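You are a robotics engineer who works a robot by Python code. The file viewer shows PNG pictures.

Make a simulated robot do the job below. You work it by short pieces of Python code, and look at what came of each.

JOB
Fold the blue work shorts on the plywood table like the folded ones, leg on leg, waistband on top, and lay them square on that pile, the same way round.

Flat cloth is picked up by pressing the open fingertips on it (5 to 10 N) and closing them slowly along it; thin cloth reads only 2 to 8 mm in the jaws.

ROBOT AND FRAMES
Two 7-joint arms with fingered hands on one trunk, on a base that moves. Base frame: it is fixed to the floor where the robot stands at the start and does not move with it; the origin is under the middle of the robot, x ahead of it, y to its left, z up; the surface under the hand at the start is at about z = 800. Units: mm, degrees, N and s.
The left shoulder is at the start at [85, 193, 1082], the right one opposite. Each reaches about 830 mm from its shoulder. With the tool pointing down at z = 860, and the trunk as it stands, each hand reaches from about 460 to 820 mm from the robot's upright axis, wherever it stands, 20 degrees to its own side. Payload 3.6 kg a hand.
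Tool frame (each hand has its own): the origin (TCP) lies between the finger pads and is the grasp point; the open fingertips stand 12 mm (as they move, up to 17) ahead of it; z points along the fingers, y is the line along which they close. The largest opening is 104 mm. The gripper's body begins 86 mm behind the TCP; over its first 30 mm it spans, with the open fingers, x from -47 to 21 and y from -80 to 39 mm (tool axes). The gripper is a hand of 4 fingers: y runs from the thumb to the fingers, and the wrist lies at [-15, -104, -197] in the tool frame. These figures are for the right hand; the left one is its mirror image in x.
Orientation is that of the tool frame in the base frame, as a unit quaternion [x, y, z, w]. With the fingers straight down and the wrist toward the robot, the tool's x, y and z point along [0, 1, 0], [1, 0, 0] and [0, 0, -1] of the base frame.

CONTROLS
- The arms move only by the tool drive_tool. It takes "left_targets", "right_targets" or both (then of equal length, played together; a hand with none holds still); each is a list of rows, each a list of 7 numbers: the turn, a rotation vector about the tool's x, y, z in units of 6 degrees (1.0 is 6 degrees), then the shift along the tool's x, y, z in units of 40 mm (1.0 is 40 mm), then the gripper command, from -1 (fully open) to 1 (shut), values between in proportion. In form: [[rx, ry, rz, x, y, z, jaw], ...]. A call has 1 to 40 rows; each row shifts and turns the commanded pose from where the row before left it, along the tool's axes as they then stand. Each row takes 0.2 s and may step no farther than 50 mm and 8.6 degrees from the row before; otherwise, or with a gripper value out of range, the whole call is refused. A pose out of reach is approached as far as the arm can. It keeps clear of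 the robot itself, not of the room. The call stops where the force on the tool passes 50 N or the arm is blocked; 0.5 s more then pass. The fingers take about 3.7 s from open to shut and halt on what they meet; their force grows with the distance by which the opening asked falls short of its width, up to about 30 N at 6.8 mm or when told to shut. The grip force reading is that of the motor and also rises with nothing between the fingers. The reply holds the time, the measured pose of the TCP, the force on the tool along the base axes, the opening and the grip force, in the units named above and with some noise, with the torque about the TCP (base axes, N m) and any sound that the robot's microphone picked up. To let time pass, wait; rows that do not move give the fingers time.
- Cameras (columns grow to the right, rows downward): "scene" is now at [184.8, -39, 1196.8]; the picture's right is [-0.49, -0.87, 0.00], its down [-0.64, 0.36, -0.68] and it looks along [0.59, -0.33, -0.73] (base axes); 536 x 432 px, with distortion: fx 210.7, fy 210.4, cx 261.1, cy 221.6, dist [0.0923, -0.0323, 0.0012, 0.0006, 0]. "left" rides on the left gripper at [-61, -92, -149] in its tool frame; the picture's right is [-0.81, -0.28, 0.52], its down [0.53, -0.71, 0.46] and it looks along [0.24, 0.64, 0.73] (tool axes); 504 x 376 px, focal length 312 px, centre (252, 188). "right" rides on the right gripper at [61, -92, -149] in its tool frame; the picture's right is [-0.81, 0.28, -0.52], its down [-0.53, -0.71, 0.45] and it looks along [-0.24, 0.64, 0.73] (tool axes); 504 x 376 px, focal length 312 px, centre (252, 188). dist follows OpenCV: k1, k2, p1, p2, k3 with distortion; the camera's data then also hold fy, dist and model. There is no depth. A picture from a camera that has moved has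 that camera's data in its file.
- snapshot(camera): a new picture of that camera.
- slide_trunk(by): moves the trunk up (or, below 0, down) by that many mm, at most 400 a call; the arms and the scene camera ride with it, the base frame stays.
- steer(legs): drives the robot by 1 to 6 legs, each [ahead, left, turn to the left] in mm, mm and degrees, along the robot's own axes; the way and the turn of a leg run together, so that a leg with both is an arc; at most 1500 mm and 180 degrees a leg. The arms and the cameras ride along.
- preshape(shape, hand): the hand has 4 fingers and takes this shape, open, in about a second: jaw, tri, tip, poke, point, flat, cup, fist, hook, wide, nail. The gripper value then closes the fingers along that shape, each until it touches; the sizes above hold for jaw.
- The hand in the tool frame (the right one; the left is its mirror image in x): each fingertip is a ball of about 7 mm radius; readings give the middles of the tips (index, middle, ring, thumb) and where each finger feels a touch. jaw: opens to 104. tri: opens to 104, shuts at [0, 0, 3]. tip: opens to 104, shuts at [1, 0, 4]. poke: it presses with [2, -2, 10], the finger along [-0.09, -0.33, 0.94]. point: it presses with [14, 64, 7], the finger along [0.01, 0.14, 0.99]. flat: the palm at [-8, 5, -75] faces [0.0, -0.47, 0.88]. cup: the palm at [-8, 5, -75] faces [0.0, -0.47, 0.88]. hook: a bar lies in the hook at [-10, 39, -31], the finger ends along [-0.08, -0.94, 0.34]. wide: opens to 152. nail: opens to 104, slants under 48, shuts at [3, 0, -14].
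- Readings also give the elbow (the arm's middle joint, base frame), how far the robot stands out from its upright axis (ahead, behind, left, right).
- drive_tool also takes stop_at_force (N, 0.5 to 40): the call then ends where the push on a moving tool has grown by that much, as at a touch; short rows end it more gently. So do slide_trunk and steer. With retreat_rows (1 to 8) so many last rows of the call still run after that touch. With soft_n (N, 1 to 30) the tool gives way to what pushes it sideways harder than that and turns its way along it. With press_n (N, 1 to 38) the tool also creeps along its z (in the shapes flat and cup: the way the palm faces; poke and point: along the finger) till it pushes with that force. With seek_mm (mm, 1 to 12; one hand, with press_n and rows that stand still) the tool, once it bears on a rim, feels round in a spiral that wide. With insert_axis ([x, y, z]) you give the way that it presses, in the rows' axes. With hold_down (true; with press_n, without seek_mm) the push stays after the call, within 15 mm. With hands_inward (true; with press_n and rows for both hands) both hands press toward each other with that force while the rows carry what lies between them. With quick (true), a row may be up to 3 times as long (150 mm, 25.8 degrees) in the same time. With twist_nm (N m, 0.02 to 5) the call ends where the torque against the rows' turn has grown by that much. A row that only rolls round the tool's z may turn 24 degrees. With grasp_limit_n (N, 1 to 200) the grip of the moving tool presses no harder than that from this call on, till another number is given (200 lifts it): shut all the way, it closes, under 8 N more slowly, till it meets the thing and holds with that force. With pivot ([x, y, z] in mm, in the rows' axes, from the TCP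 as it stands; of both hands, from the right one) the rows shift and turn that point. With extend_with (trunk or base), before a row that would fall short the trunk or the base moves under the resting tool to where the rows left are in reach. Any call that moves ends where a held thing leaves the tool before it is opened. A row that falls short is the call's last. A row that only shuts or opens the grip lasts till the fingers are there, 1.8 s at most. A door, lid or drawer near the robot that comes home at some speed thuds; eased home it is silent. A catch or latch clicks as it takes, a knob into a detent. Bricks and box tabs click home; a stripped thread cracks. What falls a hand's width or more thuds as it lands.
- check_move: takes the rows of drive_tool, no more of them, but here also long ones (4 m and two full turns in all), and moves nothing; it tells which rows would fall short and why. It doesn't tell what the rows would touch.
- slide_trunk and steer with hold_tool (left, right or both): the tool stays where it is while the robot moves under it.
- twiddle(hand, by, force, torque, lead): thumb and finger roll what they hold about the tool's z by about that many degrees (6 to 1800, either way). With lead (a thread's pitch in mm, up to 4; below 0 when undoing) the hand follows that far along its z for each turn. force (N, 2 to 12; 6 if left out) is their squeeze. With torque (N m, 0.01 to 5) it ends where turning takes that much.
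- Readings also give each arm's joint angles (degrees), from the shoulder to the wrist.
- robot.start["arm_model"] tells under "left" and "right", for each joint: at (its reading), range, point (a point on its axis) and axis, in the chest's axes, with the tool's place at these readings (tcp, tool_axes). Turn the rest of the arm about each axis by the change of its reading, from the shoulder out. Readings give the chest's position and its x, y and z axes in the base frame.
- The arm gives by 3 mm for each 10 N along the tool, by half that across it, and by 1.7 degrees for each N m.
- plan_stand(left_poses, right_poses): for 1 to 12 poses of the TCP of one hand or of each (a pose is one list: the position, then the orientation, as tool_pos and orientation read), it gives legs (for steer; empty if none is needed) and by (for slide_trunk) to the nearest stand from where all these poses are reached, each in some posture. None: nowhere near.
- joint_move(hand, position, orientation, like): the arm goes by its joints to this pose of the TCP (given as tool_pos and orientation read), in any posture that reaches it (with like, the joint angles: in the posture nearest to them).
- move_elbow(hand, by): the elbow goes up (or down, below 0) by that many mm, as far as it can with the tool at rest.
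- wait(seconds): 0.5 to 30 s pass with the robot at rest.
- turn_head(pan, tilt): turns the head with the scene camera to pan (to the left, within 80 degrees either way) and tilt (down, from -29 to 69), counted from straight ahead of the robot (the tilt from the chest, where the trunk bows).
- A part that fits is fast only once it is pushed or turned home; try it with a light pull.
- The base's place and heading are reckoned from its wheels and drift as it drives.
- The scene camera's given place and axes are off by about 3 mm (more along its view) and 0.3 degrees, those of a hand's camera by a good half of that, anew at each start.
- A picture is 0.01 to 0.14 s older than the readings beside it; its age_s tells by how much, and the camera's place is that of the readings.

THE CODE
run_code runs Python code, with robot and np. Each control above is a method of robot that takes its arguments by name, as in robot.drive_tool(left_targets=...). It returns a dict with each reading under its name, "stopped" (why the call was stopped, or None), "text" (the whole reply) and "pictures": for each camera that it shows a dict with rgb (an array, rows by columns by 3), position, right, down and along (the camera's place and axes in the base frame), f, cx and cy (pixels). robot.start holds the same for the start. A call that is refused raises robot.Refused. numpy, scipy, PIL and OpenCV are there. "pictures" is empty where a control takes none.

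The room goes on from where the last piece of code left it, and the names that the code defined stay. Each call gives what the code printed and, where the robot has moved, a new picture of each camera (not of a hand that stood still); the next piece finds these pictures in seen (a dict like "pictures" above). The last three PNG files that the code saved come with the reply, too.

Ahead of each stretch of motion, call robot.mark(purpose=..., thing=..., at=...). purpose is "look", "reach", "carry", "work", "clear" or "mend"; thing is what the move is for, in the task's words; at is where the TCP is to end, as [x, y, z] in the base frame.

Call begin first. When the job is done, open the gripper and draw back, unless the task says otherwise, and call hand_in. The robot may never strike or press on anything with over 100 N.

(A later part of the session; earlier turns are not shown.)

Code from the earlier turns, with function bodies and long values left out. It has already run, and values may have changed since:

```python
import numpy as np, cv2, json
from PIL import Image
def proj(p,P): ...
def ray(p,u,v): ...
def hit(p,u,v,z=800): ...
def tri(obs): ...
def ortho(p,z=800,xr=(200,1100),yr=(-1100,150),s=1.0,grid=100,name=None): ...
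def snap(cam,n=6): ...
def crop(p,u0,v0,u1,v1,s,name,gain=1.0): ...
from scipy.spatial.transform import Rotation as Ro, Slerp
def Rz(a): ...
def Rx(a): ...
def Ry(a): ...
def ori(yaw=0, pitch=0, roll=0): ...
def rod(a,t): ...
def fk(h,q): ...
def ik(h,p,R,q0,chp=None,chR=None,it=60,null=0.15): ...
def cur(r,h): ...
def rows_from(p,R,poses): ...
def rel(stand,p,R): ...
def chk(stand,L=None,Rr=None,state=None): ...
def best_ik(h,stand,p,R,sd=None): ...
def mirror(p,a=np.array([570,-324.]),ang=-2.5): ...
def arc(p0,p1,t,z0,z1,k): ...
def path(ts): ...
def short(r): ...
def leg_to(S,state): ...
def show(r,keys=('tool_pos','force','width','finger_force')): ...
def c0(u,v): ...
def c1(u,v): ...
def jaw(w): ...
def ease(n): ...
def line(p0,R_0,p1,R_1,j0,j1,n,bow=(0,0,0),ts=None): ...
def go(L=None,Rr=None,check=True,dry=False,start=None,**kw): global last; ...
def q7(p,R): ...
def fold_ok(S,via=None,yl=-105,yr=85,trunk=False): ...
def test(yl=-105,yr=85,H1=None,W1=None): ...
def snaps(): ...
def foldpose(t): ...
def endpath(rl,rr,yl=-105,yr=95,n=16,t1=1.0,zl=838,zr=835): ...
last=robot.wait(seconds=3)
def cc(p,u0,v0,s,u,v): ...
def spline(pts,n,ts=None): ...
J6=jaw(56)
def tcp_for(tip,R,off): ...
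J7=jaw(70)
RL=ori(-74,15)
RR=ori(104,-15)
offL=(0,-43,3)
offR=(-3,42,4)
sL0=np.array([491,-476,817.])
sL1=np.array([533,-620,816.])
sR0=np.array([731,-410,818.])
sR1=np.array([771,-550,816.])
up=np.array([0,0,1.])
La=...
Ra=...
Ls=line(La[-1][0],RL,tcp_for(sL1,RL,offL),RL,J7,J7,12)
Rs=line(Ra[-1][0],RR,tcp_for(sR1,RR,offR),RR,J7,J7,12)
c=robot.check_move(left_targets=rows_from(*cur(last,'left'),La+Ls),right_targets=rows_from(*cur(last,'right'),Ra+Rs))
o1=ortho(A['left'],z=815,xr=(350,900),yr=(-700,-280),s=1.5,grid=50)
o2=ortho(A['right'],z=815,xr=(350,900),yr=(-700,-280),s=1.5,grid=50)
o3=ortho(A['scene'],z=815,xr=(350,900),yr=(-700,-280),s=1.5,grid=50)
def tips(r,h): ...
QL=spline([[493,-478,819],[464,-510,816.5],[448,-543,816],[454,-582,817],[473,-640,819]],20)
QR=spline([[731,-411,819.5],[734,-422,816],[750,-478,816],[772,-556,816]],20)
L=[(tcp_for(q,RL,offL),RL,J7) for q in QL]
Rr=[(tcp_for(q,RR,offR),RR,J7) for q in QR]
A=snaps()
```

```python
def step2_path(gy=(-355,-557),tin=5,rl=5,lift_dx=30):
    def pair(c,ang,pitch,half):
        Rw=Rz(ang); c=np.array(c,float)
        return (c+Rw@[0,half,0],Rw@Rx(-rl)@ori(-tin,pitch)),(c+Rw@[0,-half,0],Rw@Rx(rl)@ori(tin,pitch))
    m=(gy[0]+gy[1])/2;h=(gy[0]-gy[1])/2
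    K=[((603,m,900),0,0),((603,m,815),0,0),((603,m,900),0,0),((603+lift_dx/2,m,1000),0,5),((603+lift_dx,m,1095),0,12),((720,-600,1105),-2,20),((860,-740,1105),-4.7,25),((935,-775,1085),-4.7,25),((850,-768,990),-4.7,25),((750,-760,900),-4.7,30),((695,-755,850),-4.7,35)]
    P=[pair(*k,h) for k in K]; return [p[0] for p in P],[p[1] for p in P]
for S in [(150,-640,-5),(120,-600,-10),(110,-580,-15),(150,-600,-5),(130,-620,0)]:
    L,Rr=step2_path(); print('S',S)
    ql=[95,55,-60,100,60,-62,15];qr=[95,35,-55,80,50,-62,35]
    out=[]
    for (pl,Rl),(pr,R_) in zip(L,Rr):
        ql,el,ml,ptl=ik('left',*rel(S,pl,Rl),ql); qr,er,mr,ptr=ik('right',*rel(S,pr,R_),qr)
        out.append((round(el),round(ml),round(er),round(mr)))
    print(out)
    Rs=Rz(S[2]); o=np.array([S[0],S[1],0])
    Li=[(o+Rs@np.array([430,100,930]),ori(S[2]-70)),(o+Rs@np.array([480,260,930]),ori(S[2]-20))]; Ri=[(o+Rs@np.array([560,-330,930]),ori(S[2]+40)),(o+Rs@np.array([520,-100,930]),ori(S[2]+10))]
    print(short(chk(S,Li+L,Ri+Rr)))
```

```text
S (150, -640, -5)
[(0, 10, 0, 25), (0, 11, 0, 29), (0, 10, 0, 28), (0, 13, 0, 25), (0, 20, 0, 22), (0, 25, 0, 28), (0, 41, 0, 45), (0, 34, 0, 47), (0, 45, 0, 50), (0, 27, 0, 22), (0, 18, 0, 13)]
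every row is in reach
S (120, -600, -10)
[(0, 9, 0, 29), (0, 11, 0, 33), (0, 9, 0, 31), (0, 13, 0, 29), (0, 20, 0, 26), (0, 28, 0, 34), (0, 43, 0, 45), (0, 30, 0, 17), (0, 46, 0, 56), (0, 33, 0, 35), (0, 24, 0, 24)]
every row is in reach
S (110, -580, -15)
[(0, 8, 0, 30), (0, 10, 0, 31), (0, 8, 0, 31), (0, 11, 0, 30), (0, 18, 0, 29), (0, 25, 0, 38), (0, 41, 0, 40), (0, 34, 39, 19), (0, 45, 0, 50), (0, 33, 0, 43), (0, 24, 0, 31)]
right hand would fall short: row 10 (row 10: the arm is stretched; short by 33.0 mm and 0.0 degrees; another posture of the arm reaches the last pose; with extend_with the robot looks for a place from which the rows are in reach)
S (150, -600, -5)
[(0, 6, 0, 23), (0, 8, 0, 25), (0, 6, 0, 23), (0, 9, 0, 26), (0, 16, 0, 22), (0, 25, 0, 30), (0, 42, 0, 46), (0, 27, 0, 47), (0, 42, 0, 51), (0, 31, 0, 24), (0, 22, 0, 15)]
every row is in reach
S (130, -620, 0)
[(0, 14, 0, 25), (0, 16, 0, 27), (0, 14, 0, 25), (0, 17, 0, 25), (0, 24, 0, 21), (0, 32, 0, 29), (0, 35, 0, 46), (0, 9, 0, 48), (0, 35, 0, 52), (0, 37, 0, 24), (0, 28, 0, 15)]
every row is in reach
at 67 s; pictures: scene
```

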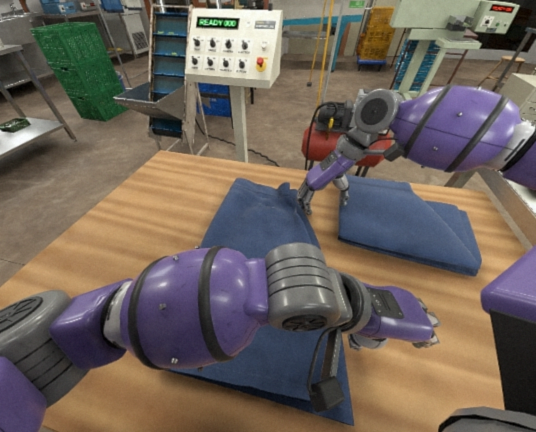

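```python
robot.mark(purpose='mend',thing='standing waistband corner of the top leg',at=[832,-462,850])
RR2=ori(92,-15)
s0=np.array([830,-418,836.])
Rr=line(*cur(last,'right'),tcp_for(s0,RR2,offR),RR2,J7,J7,14,bow=(-22,0,48))
Rr=[(p+np.array([0,0,14*np.exp(-((i-1.5)/2.0)**2)]),R,j) for i,(p,R,j) in enumerate(Rr)]
L=line(*cur(last,'left'),(440,-380,940),ori(-45,0),J7,jaw(90),14,bow=(0,-25,35))
r=go(L,Rr)
A=snaps()
ortho(A['scene'],z=810,xr=(330,920),yr=(-750,-280),s=1.8,grid=50,name='o.png')
crop(A['right'],100,100,480,376,3,'a.png',1.6)
```

```text
t 70.1 stopped None base [188.6, -606.9, 41.2]
  left ('tool_pos', [439.0, -378.8, 938.1]) ('force', [-0.3, -0.2, 0.0]) ('width', 91.5) ('finger_force', 0.1)
  right ('tool_pos', [829.2, -457.8, 850.0]) ('force', [0.2, -0.2, -0.1]) ('width', 70.0) ('finger_force', 0.0)
at 70 s; pictures: scene, right, left, o.png, a.png
```

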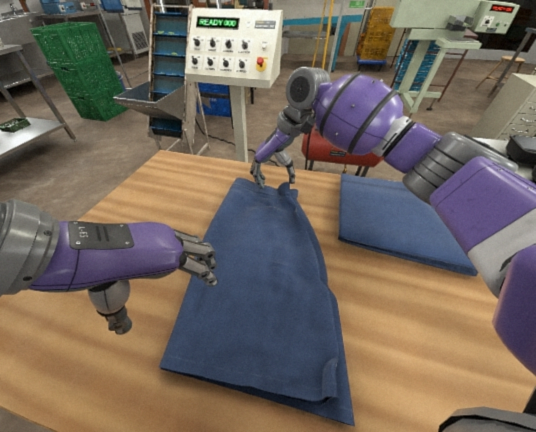

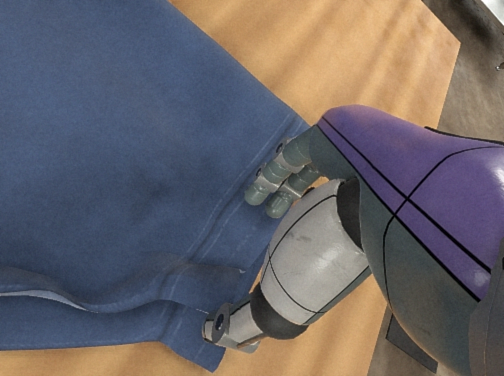

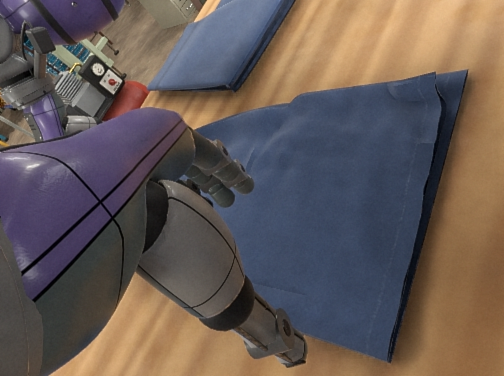

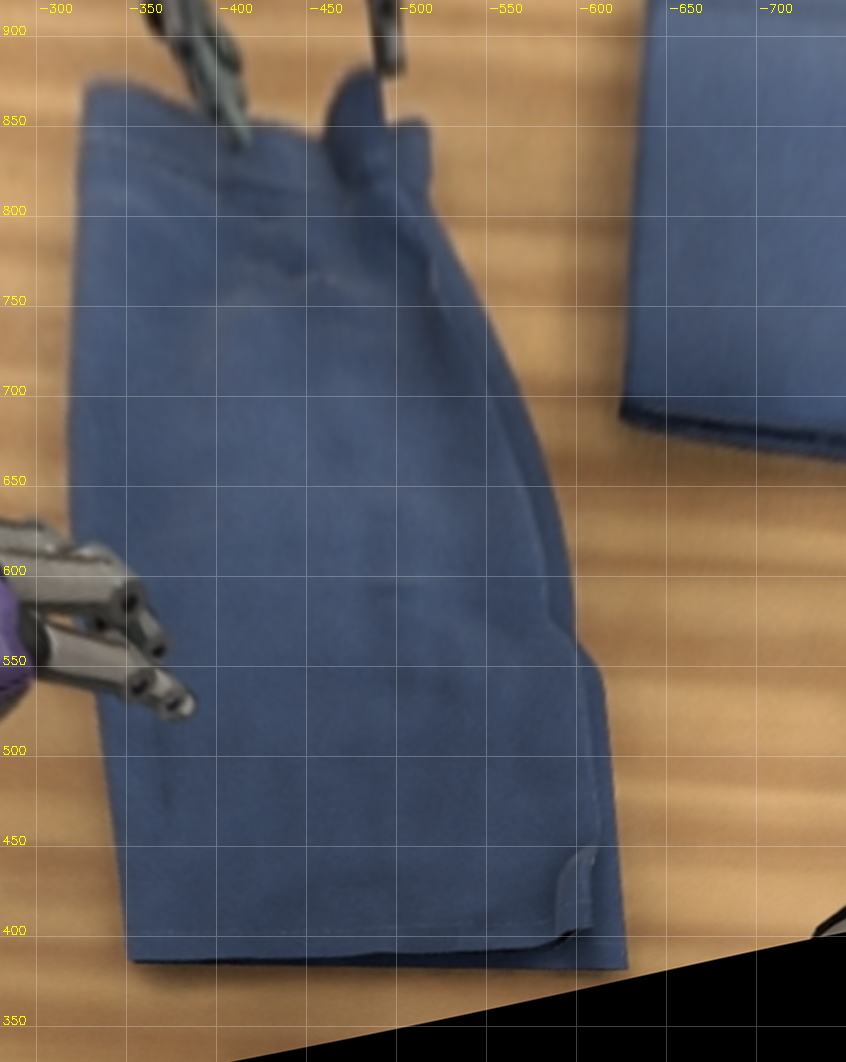

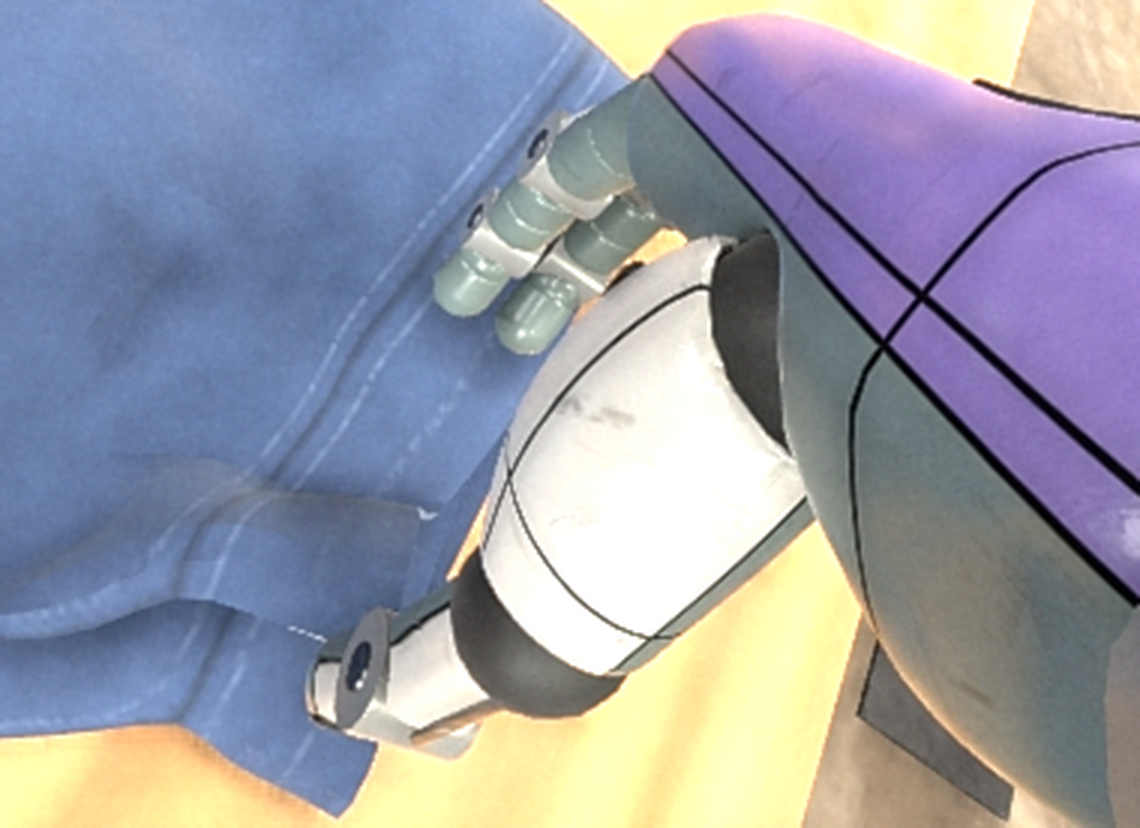

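```python
crop(A['left'],350,50,490,160,8,'b.png',2.0);crop(A['scene'],295,335,365,432,10,'c.png',2.0)
robot.mark(purpose='mend',thing='stroke the waistband corner flat',at=[833,-575,835])
QR=spline([[830,-418,836],[830,-437,824],[831,-462,818],[833,-500,816],[834,-535,817]],15)
r=go(None,[(tcp_for(q,RR2,offR),RR2,J7) for q in QR])
A=snaps()
ortho(A['scene'],z=810,xr=(330,920),yr=(-750,-280),s=1.8,grid=50,name='o.png')
```

```text
t 73.4 stopped None base [188.6, -606.9, 41.2]
  left ('tool_pos', [439.1, -379.3, 938.1]) ('force', [-0.3, -0.2, 0.1]) ('width', 91.5) ('finger_force', 0.0)
  right ('tool_pos', [831.6, -574.3, 832.4]) ('force', [0.0, 0.0, -0.2]) ('width', 70.1) ('finger_force', 0.0)
at 73 s; pictures: scene, right, b.png, c.png, o.png
```

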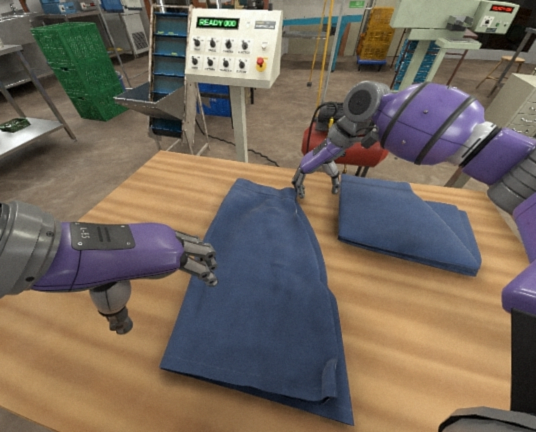

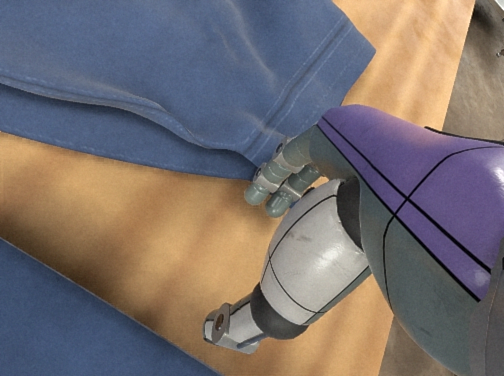

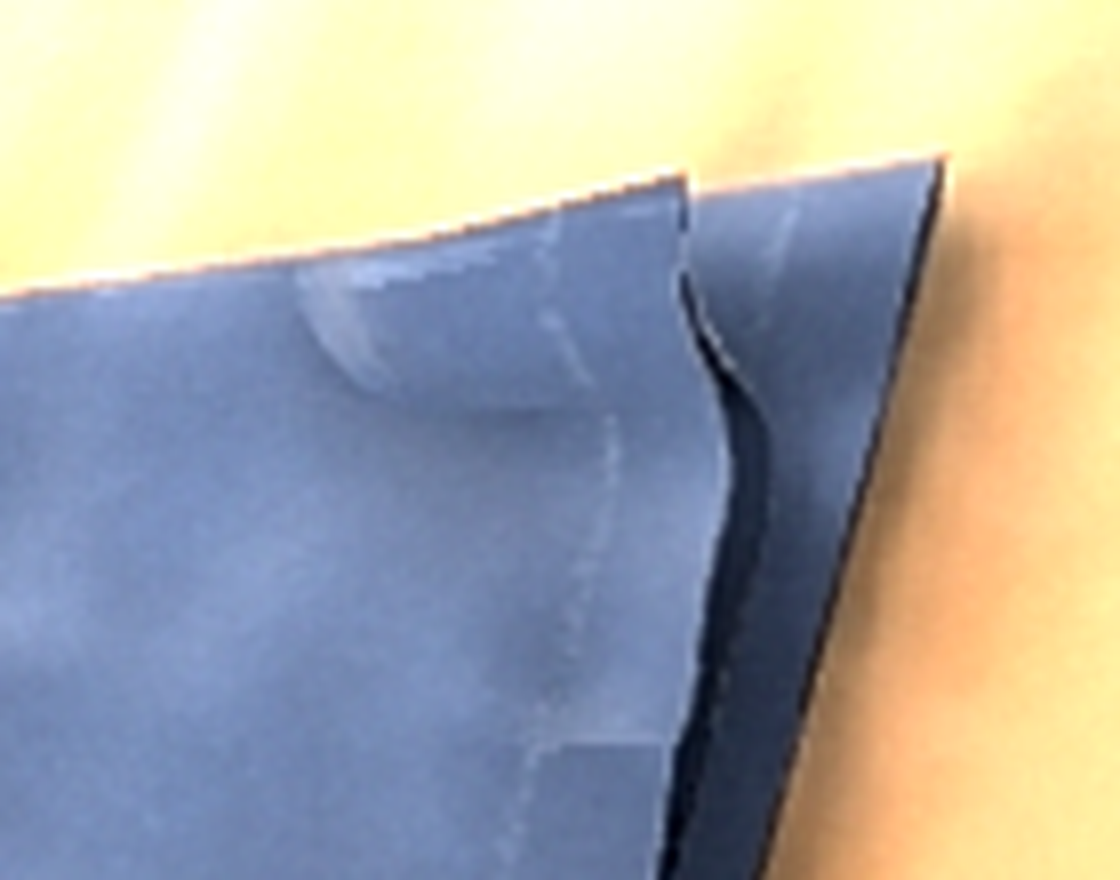

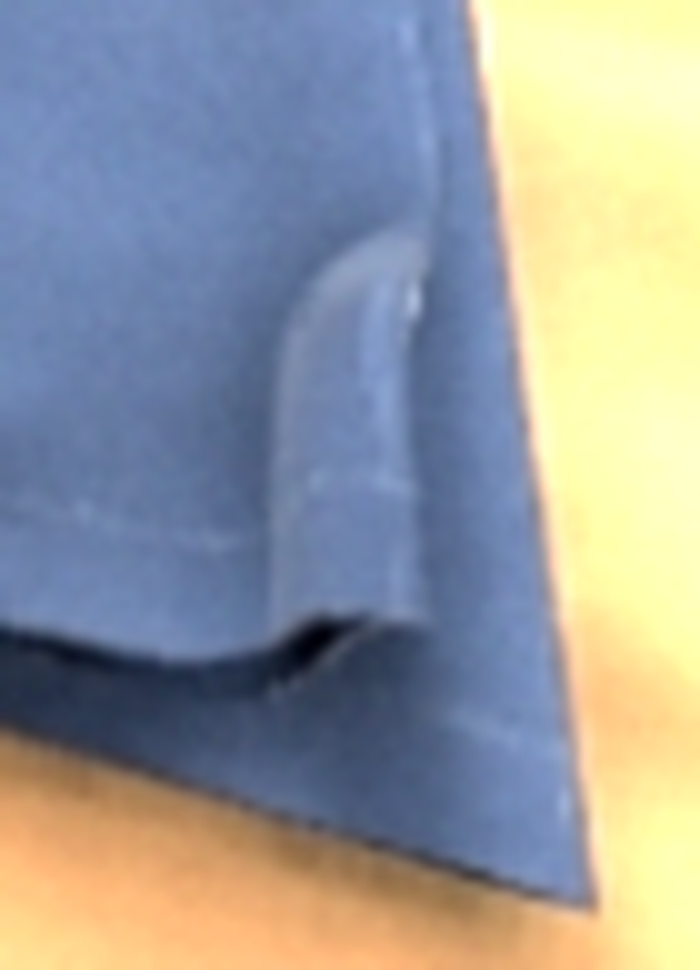

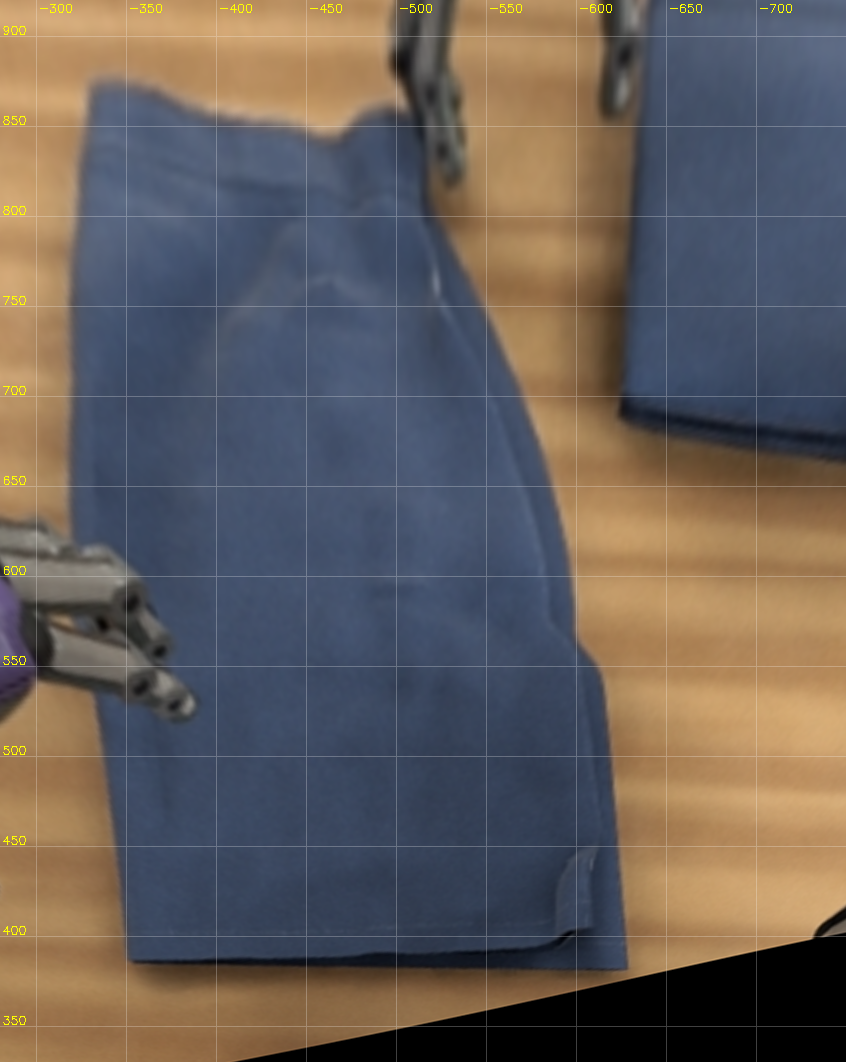

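```python
S3=(135,-635,-4)
HALF=96;TIN=5;RLL=4
def pair(c,ang,pitch,half=None):
    half=HALF if half is None else half
    Rw=Rz(ang); c=np.array(c,float)
    return (c+Rw@[0,half,0],Rw@Rx(-RLL)@ori(-TIN,pitch)),(c+Rw@[0,-half,0],Rw@Rx(RLL)@ori(TIN,pitch))
def tocur(S,p,R):
    b=last['robot x, y, heading'];p,R=rel(S,p,R); return Rz(b[2])@p+[b[0],b[1],0],Rz(b[2])@R
J85=jaw(85)
(pl,Rl),(pr,R_)=pair((590,-453,915),-1,0)
Lp=line(*cur(last,'left'),*tocur(S3,pl,Rl),jaw(90),J85,18)
Rp=line(*cur(last,'right'),*tocur(S3,pr,R_),J7,J85,18,bow=(0,0,25))
Rp=[(p+np.array([0,0,22*np.exp(-((i-2.5)/2.5)**2)]),R,j) for i,(p,R,j) in enumerate(Rp)]
print([np.round(x[0]) for x in Rp[:6]],np.round(Rp[-1][0]),np.round(Lp[-1][0]))
K=[((602,-453,870),-1,0),((602,-453,815),-1,0),((602,-453,900),-1,0),((615,-453,1000),-1,5),((630,-455,1095),-1,12),((720,-600,1105),-2,20),((860,-740,1105),-4.7,25),((935,-765,1085),-4.7,25),((850,-758,990),-4.7,28),((760,-750,900),-4.7,38),((720,-747,845),-4.7,48),((660,-742,850),-4.7,48)]
P=[pair(*k) for k in K]
go(Lp+[(*tocur(S3,*p[0]),0) for p in P],Rp+[(*tocur(S3,*p[1]),0) for p in P],dry=True)
```

```text
[array([ 822., -566.,  845.]), array([ 809., -554.,  858.]), array([ 792., -539.,  871.]), array([ 772., -521.,  879.]), array([ 750., -500.,  882.]), array([ 724., -477.,  884.])] [ 447. -225.  915.] [313. -87. 915.]
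left_targets 30 max step 201.4 10.0
right_targets 30 max step 194.6 10.0
every row is in reach
left fingertips at the last pose, as now bent (base frame): [[605.0, -218.0, 886.0], [595.0, -204.0, 885.0], [583.0, -193.0, 886.0], [547.0, -259.0, 808.0]]
right fingertips at the last pose, as now bent (base frame): [[714.0, -359.0, 878.0], [727.0, -370.0, 877.0], [737.0, -384.0, 878.0], [676.0, -400.0, 816.0]]
at 73 s; pictures: scene
```

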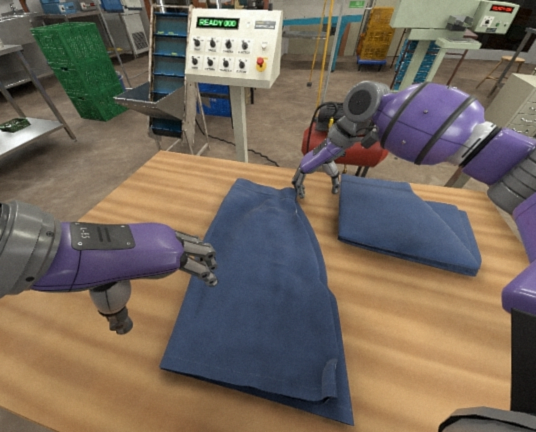

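```python
robot.mark(purpose='reach',thing='middle of the leg-on-leg shorts',at=[600,-549,815])
Lp=line(*cur(last,'left'),(525,-365,925),ori(-25),jaw(90),J85,13)
Rp=line(*cur(last,'right'),(700,-555,920),ori(45),J7,J85,13,bow=(20,0,22))
r=go(Lp,Rp)
if r:
    lg=leg_to(S3,last);print(lg)
    last=robot.steer(legs=[lg],hold_tool='both');print(last['text'])
    last2=robot.turn_head(pan=8,tilt=50);print(last2['stopped'])
```

```text
t 76.5 stopped None base [188.7, -606.9, 41.2]
  left ('tool_pos', [525.1, -365.1, 924.3]) ('force', [-0.4, -0.1, 0.2]) ('width', 84.8) ('finger_force', 0.1)
  right ('tool_pos', [699.5, -555.8, 920.1]) ('force', [-0.1, -0.2, -0.3]) ('width', 84.5) ('finger_force', 0.0)
[-61.43874433359344, -9.755178998500472, -45.2]
t: 83.5
left_tool_pos: [526.6, -368.8, 925.3]
left_orientation: [0.846, 0.534, -0.001, 0.001]
left_force: [-0.4, 0.0, -0.1]
left_moment: [0.0, -0.07, 0.02]
left_width: 84.8
left_finger_force: 0.0
left_shape: jaw
left_fingertips: [[-5.9, 51.2, 4.0], [10.8, 50.0, 3.9], [27.1, 50.5, -0.5], [-0.2, -49.9, 3.5]]
left_joint angles: [98.8, 106.8, -59.0, 142.0, 88.2, -53.5, 20.1]
left_elbow: [205.0, -140.0, 1123.0]
right_tool_pos: [699.7, -560.6, 920.4]
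right_orientation: [0.388, 0.922, -0.003, 0.001]
right_force: [-0.5, 0.0, -0.5]
right_moment: [0.03, -0.09, -0.03]
right_width: 84.5
right_finger_force: 0.0
right_shape: jaw
right_fingertips: [[5.5, 48.9, 4.2], [-11.0, 48.9, 3.7], [-27.7, 49.4, 0.5], [0.5, -50.3, 3.0]]
right_joint angles: [108.6, 8.9, -63.0, 87.7, 59.0, -79.0, 21.2]
right_elbow: [506.0, -880.0, 1013.0]
trunk travel left (down, up): [-312.0, 224.0]
robot x, y, heading: [133.1, -638.8, -4.5]
stands out: [630.0, 280.0, 570.0, 280.0]
chest position: [202.5, -639.9, 1092.7]
chest axes: [[0.8299, -0.0651, -0.5541], [0.0783, 0.9969, 0.0001], [0.5524, -0.0435, 0.8324]]
head pan, tilt: [-29.4, 47.1]
None
at 85 s; pictures: scene, right, left
```

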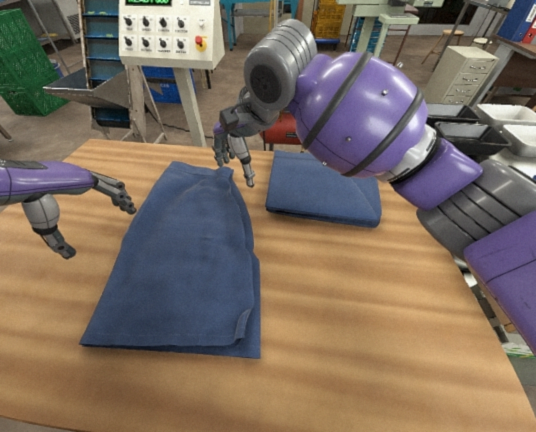

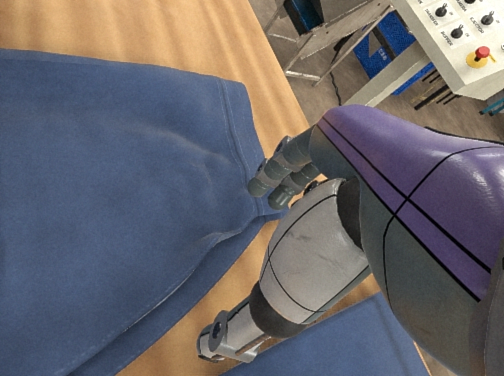

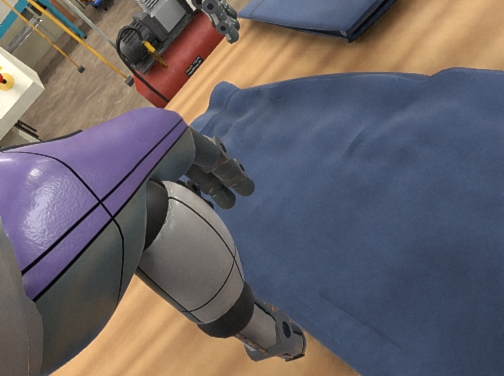

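```python
print(last2.get('robot x, y, heading'),last2.get('head pan, tilt'))
if 'left_tool_pos' in last2: last=last2
A3=snaps()
ortho(A3['scene'],z=806,xr=(330,1000),yr=(-1000,-260),s=1.7,grid=50,name='o.png')
o1=ortho(A3['left'],z=808,xr=(450,950),yr=(-750,-280),s=1.7,grid=50);o2=ortho(A3['right'],z=808,xr=(450,950),yr=(-750,-280),s=1.7,grid=50)
Image.fromarray(np.clip(np.hstack([o1,o2])*1.3,0,255).astype(np.uint8)).save('o2.png')
```

```text
[133.1, -638.8, -4.5] [8.0, 49.9]
at 85 s; pictures: o.png, o2.png
```

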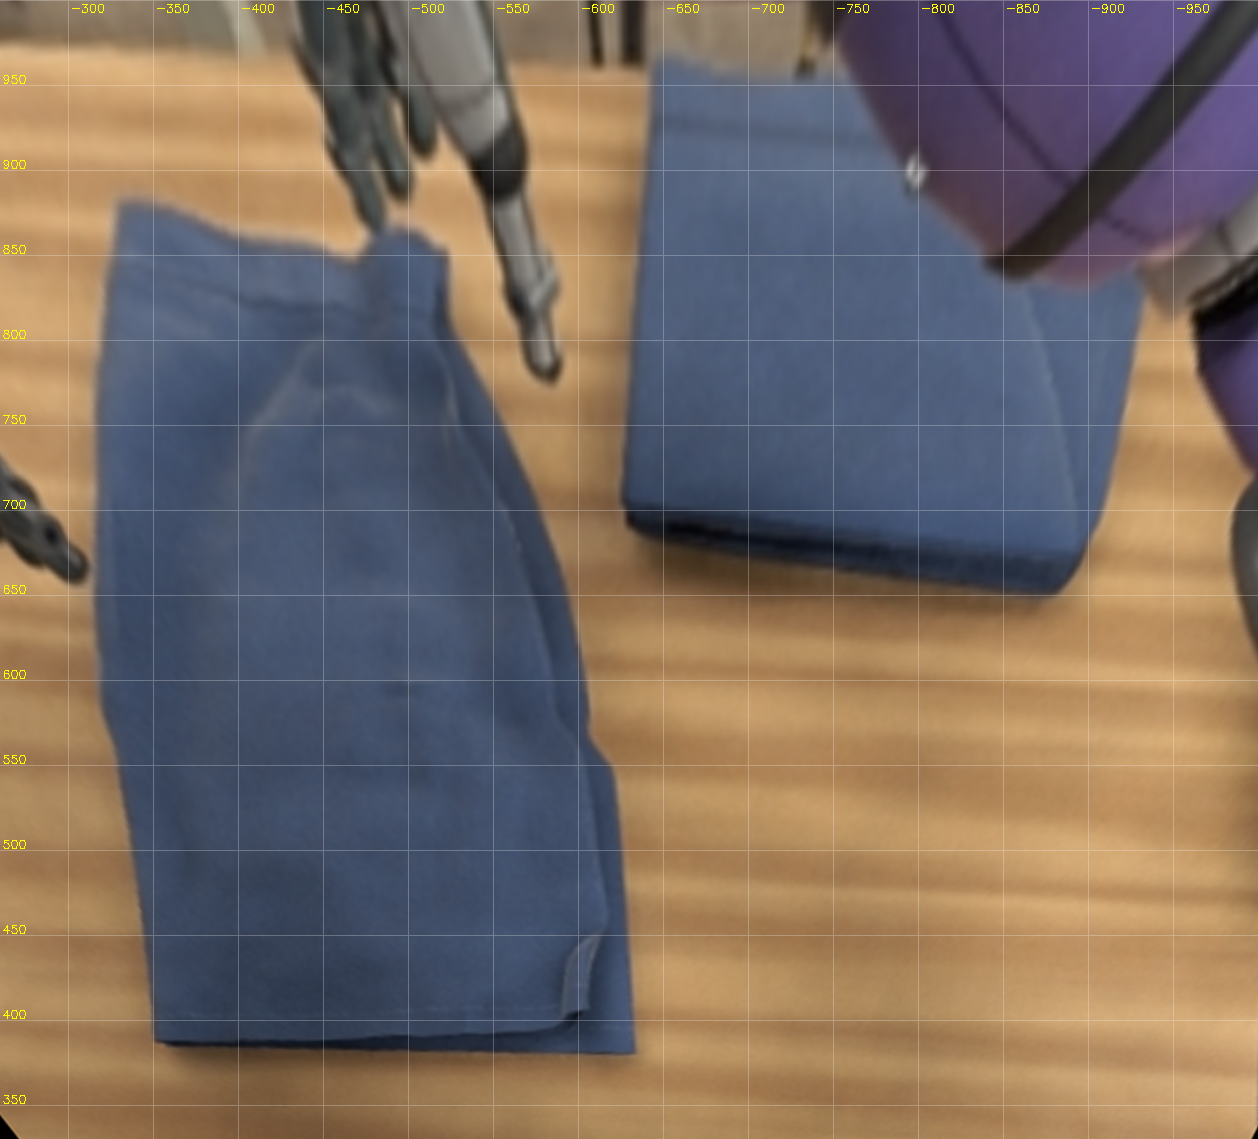

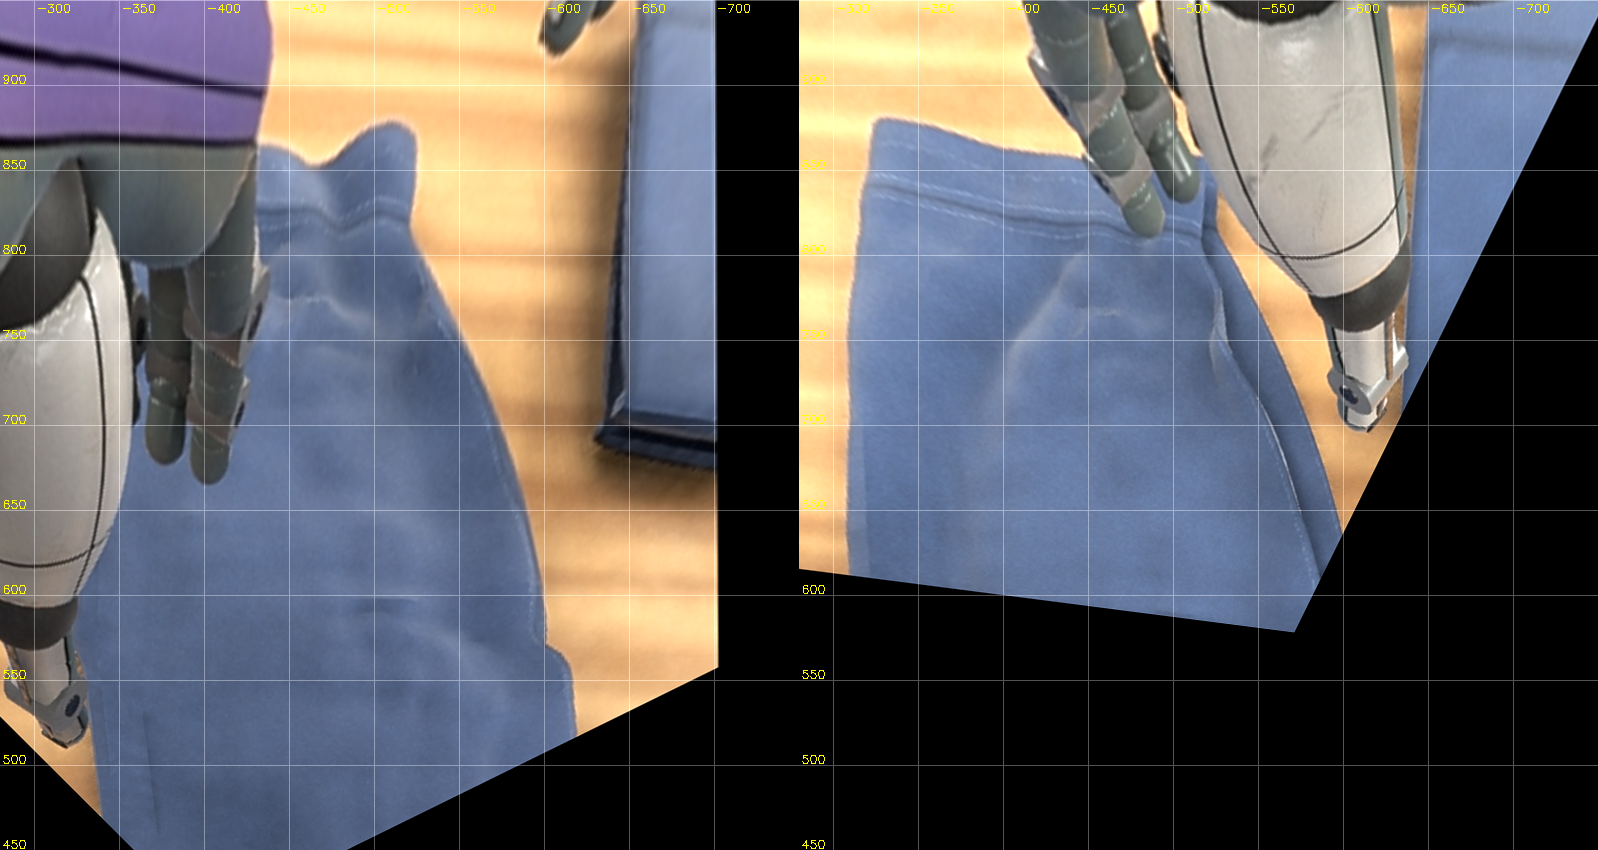

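```python
HALF=97
(pl,Rl),(pr,R_)=pair((602,-454,836),-1.2,0)
Lp=line(*cur(last,'left'),pl,Rl,J85,J85,13,bow=(10,0,18))
Rp=line(*cur(last,'right'),pr,R_,J85,J85,13,bow=(-12,0,18))
P=[pair(*k) for k in K[1:]]
c=robot.check_move(left_targets=rows_from(*cur(last,'left'),Lp+[(*p[0],0) for p in P]),right_targets=rows_from(*cur(last,'right'),Rp+[(*p[1],0) for p in P]))
print(short(c))
if 'every row' in c['text']:
    robot.mark(purpose='reach',thing='middle of the leg-on-leg shorts',at=[600,-551,816])
    r=go(Lp,Rp)
    last=robot.drive_tool(left_targets=[[0,0,0,0,0,0,J85]]*12,right_targets=[[0,0,0,0,0,0,J85]]*12,press_n=8);print(last['text'])
    print(tips(last,'left'),tips(last,'right'))
```

```text
every row is in reach
t 88.0 stopped None base [133.1, -638.8, -4.5]
  left ('tool_pos', [603.6, -356.5, 835.3]) ('force', [-0.3, 0.1, 0.1]) ('width', 84.8) ('finger_force', 0.0)
  right ('tool_pos', [600.0, -551.2, 836.1]) ('force', [0.1, 0.0, 0.0]) ('width', 84.5) ('finger_force', 0.0)
t: 90.9
left_tool_pos: [604.2, -358.6, 814.4]
left_orientation: [0.744, 0.667, -0.018, 0.028]
left_force: [-0.1, 1.7, 7.8]
left_mean force: [-0.12, 0.86, 3.56]
left_moment: [0.0, -0.16, -0.01]
left_width: 84.4
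left_finger_force: 0.1
left_shape: jaw
left_fingertips: [[-5.9, 51.2, 4.0], [10.8, 50.0, 3.9], [27.1, 49.9, -1.6], [-0.4, -51.2, 3.4]]
left_joint angles: [85.3, 90.6, -67.9, 130.3, 51.6, -48.1, 53.9]
left_elbow: [284.0, -140.0, 1076.0]
right_tool_pos: [599.7, -549.9, 815.1]
right_orientation: [0.683, 0.73, 0.027, -0.02]
right_force: [-0.9, -1.3, 7.8]
right_mean force: [-0.34, -0.54, 3.83]
right_moment: [-0.08, -0.26, -0.01]
right_width: 83.9
right_finger_force: 0.1
right_shape: jaw
right_fingertips: [[5.5, 48.9, 4.2], [-11.0, 48.9, 3.7], [-26.5, 50.4, 0.6], [0.5, -50.3, 3.0]]
right_joint angles: [93.4, 6.6, -76.2, 110.6, 25.8, -100.1, 79.1]
right_elbow: [477.0, -862.0, 930.0]
left joints allow a turn about the tool's z of: [210.0, -120.0]
right joints allow a turn about the tool's z of: [100.0, -230.0]
trunk travel left (down, up): [-312.0, 224.0]
robot x, y, heading: [133.1, -638.8, -4.5]
stands out: [530.0, 280.0, 570.0, 270.0]
chest position: [201.7, -640.1, 1093.2]
chest axes: [[0.8305, -0.0651, -0.5531], [0.0784, 0.9969, 0.0004], [0.5514, -0.0437, 0.8331]]
head pan, tilt: [8.0, 49.9]
[[ 654.5 -370.3  811.7]
 [ 655.1 -353.6  810.7]
 [ 656.7 -337.   815.1]
 [ 553.3 -353.7  810.1]] [[ 648.2 -540.9  811.9]
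 [ 649.3 -557.4  811.3]
 [ 651.8 -572.9  813.4]
 [ 549.5 -552.5  811.5]]
at 91 s; pictures: scene, right, left
```

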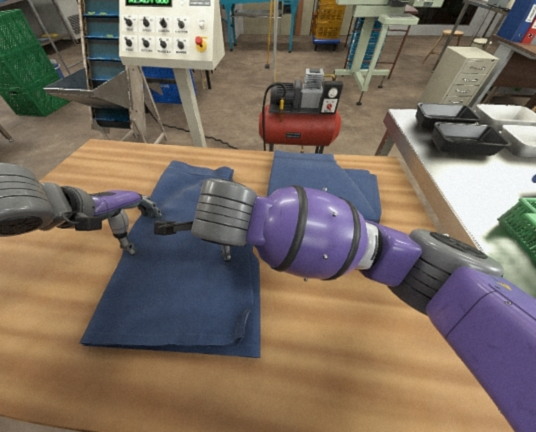

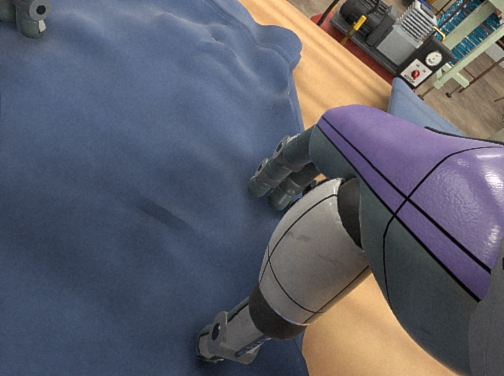

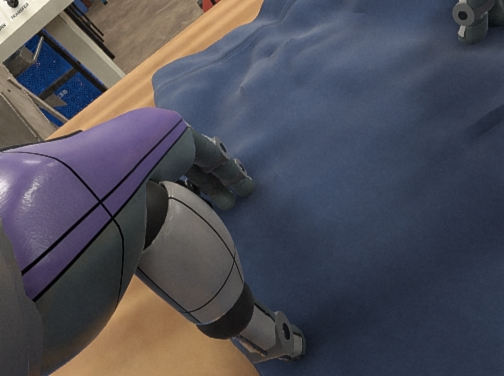

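```python
robot.mark(purpose='work',thing='pinch the shorts across their middle through both legs',at=[600,-550,815])
w=Ro.from_matrix(ori(0,0).T@ori(0,0.8)).as_rotvec(degrees=True)/6
n=20
js=np.linspace(J85,1,n+1)[1:]
rows=[[*map(float,w),0,0,0,J85],[0,0,0,0,0,0,J85]]+[[0,0,0,0,0,0,float(j)] for j in js]+[[0,0,0,0,0,0,1]]*3
last=robot.drive_tool(left_targets=rows,right_targets=rows,press_n=9);print(last['text'])
A=snaps()
crop(A['left'],100,0,504,376,3,'a.png',1.9);crop(A['right'],0,0,404,376,3,'b.png',1.6)
ortho(A['scene'],z=806,xr=(330,1000),yr=(-800,-260),s=1.5,grid=50,name='o.png')
```

```text
t: 100.4
left_tool_pos: [604.9, -360.5, 813.9]
left_orientation: [0.746, 0.665, -0.017, 0.035]
left_force: [0.6, -2.2, 9.1]
left_mean force: [0.48, -0.18, 8.48]
left_moment: [0.02, -0.2, -0.1]
left_width: 10.8
left_finger_force: 30.2
left_shape: jaw
left_fingertips: [[-2.3, 13.3, 2.8], [10.9, 11.7, 1.4], [27.2, 10.2, 0.4], [-0.3, -5.8, 0.8]]
left_joint angles: [84.7, 90.8, -67.9, 130.5, 50.7, -46.9, 54.6]
left_elbow: [283.0, -139.9, 1076.0]
right_tool_pos: [600.3, -547.2, 814.7]
right_orientation: [0.681, 0.731, 0.034, -0.016]
right_force: [1.1, 3.2, 8.9]
right_mean force: [0.6, 0.12, 8.54]
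right_moment: [-0.03, -0.16, 0.11]
right_width: 11.6
right_finger_force: 30.6
right_shape: jaw
right_fingertips: [[0.7, 13.1, 2.7], [-10.4, 13.4, 1.7], [-27.2, 9.9, 0.4], [0.1, -5.4, 0.4]]
right_joint angles: [93.1, 6.5, -76.5, 110.8, 24.6, -99.8, 79.2]
right_elbow: [476.0, -861.0, 929.0]
left joints allow a turn about the tool's z of: [210.0, -120.0]
right joints allow a turn about the tool's z of: [100.0, -230.0]
trunk travel left (down, up): [-312.0, 224.0]
robot x, y, heading: [133.1, -638.8, -4.5]
stands out: [510.0, 280.0, 570.0, 260.0]
chest position: [201.9, -639.9, 1093.2]
chest axes: [[0.8304, -0.0651, -0.5533], [0.0783, 0.9969, 0.0002], [0.5516, -0.0435, 0.833]]
head pan, tilt: [8.0, 49.9]
at 101 s; pictures: scene, right, left, a.png, b.png, o.png
```

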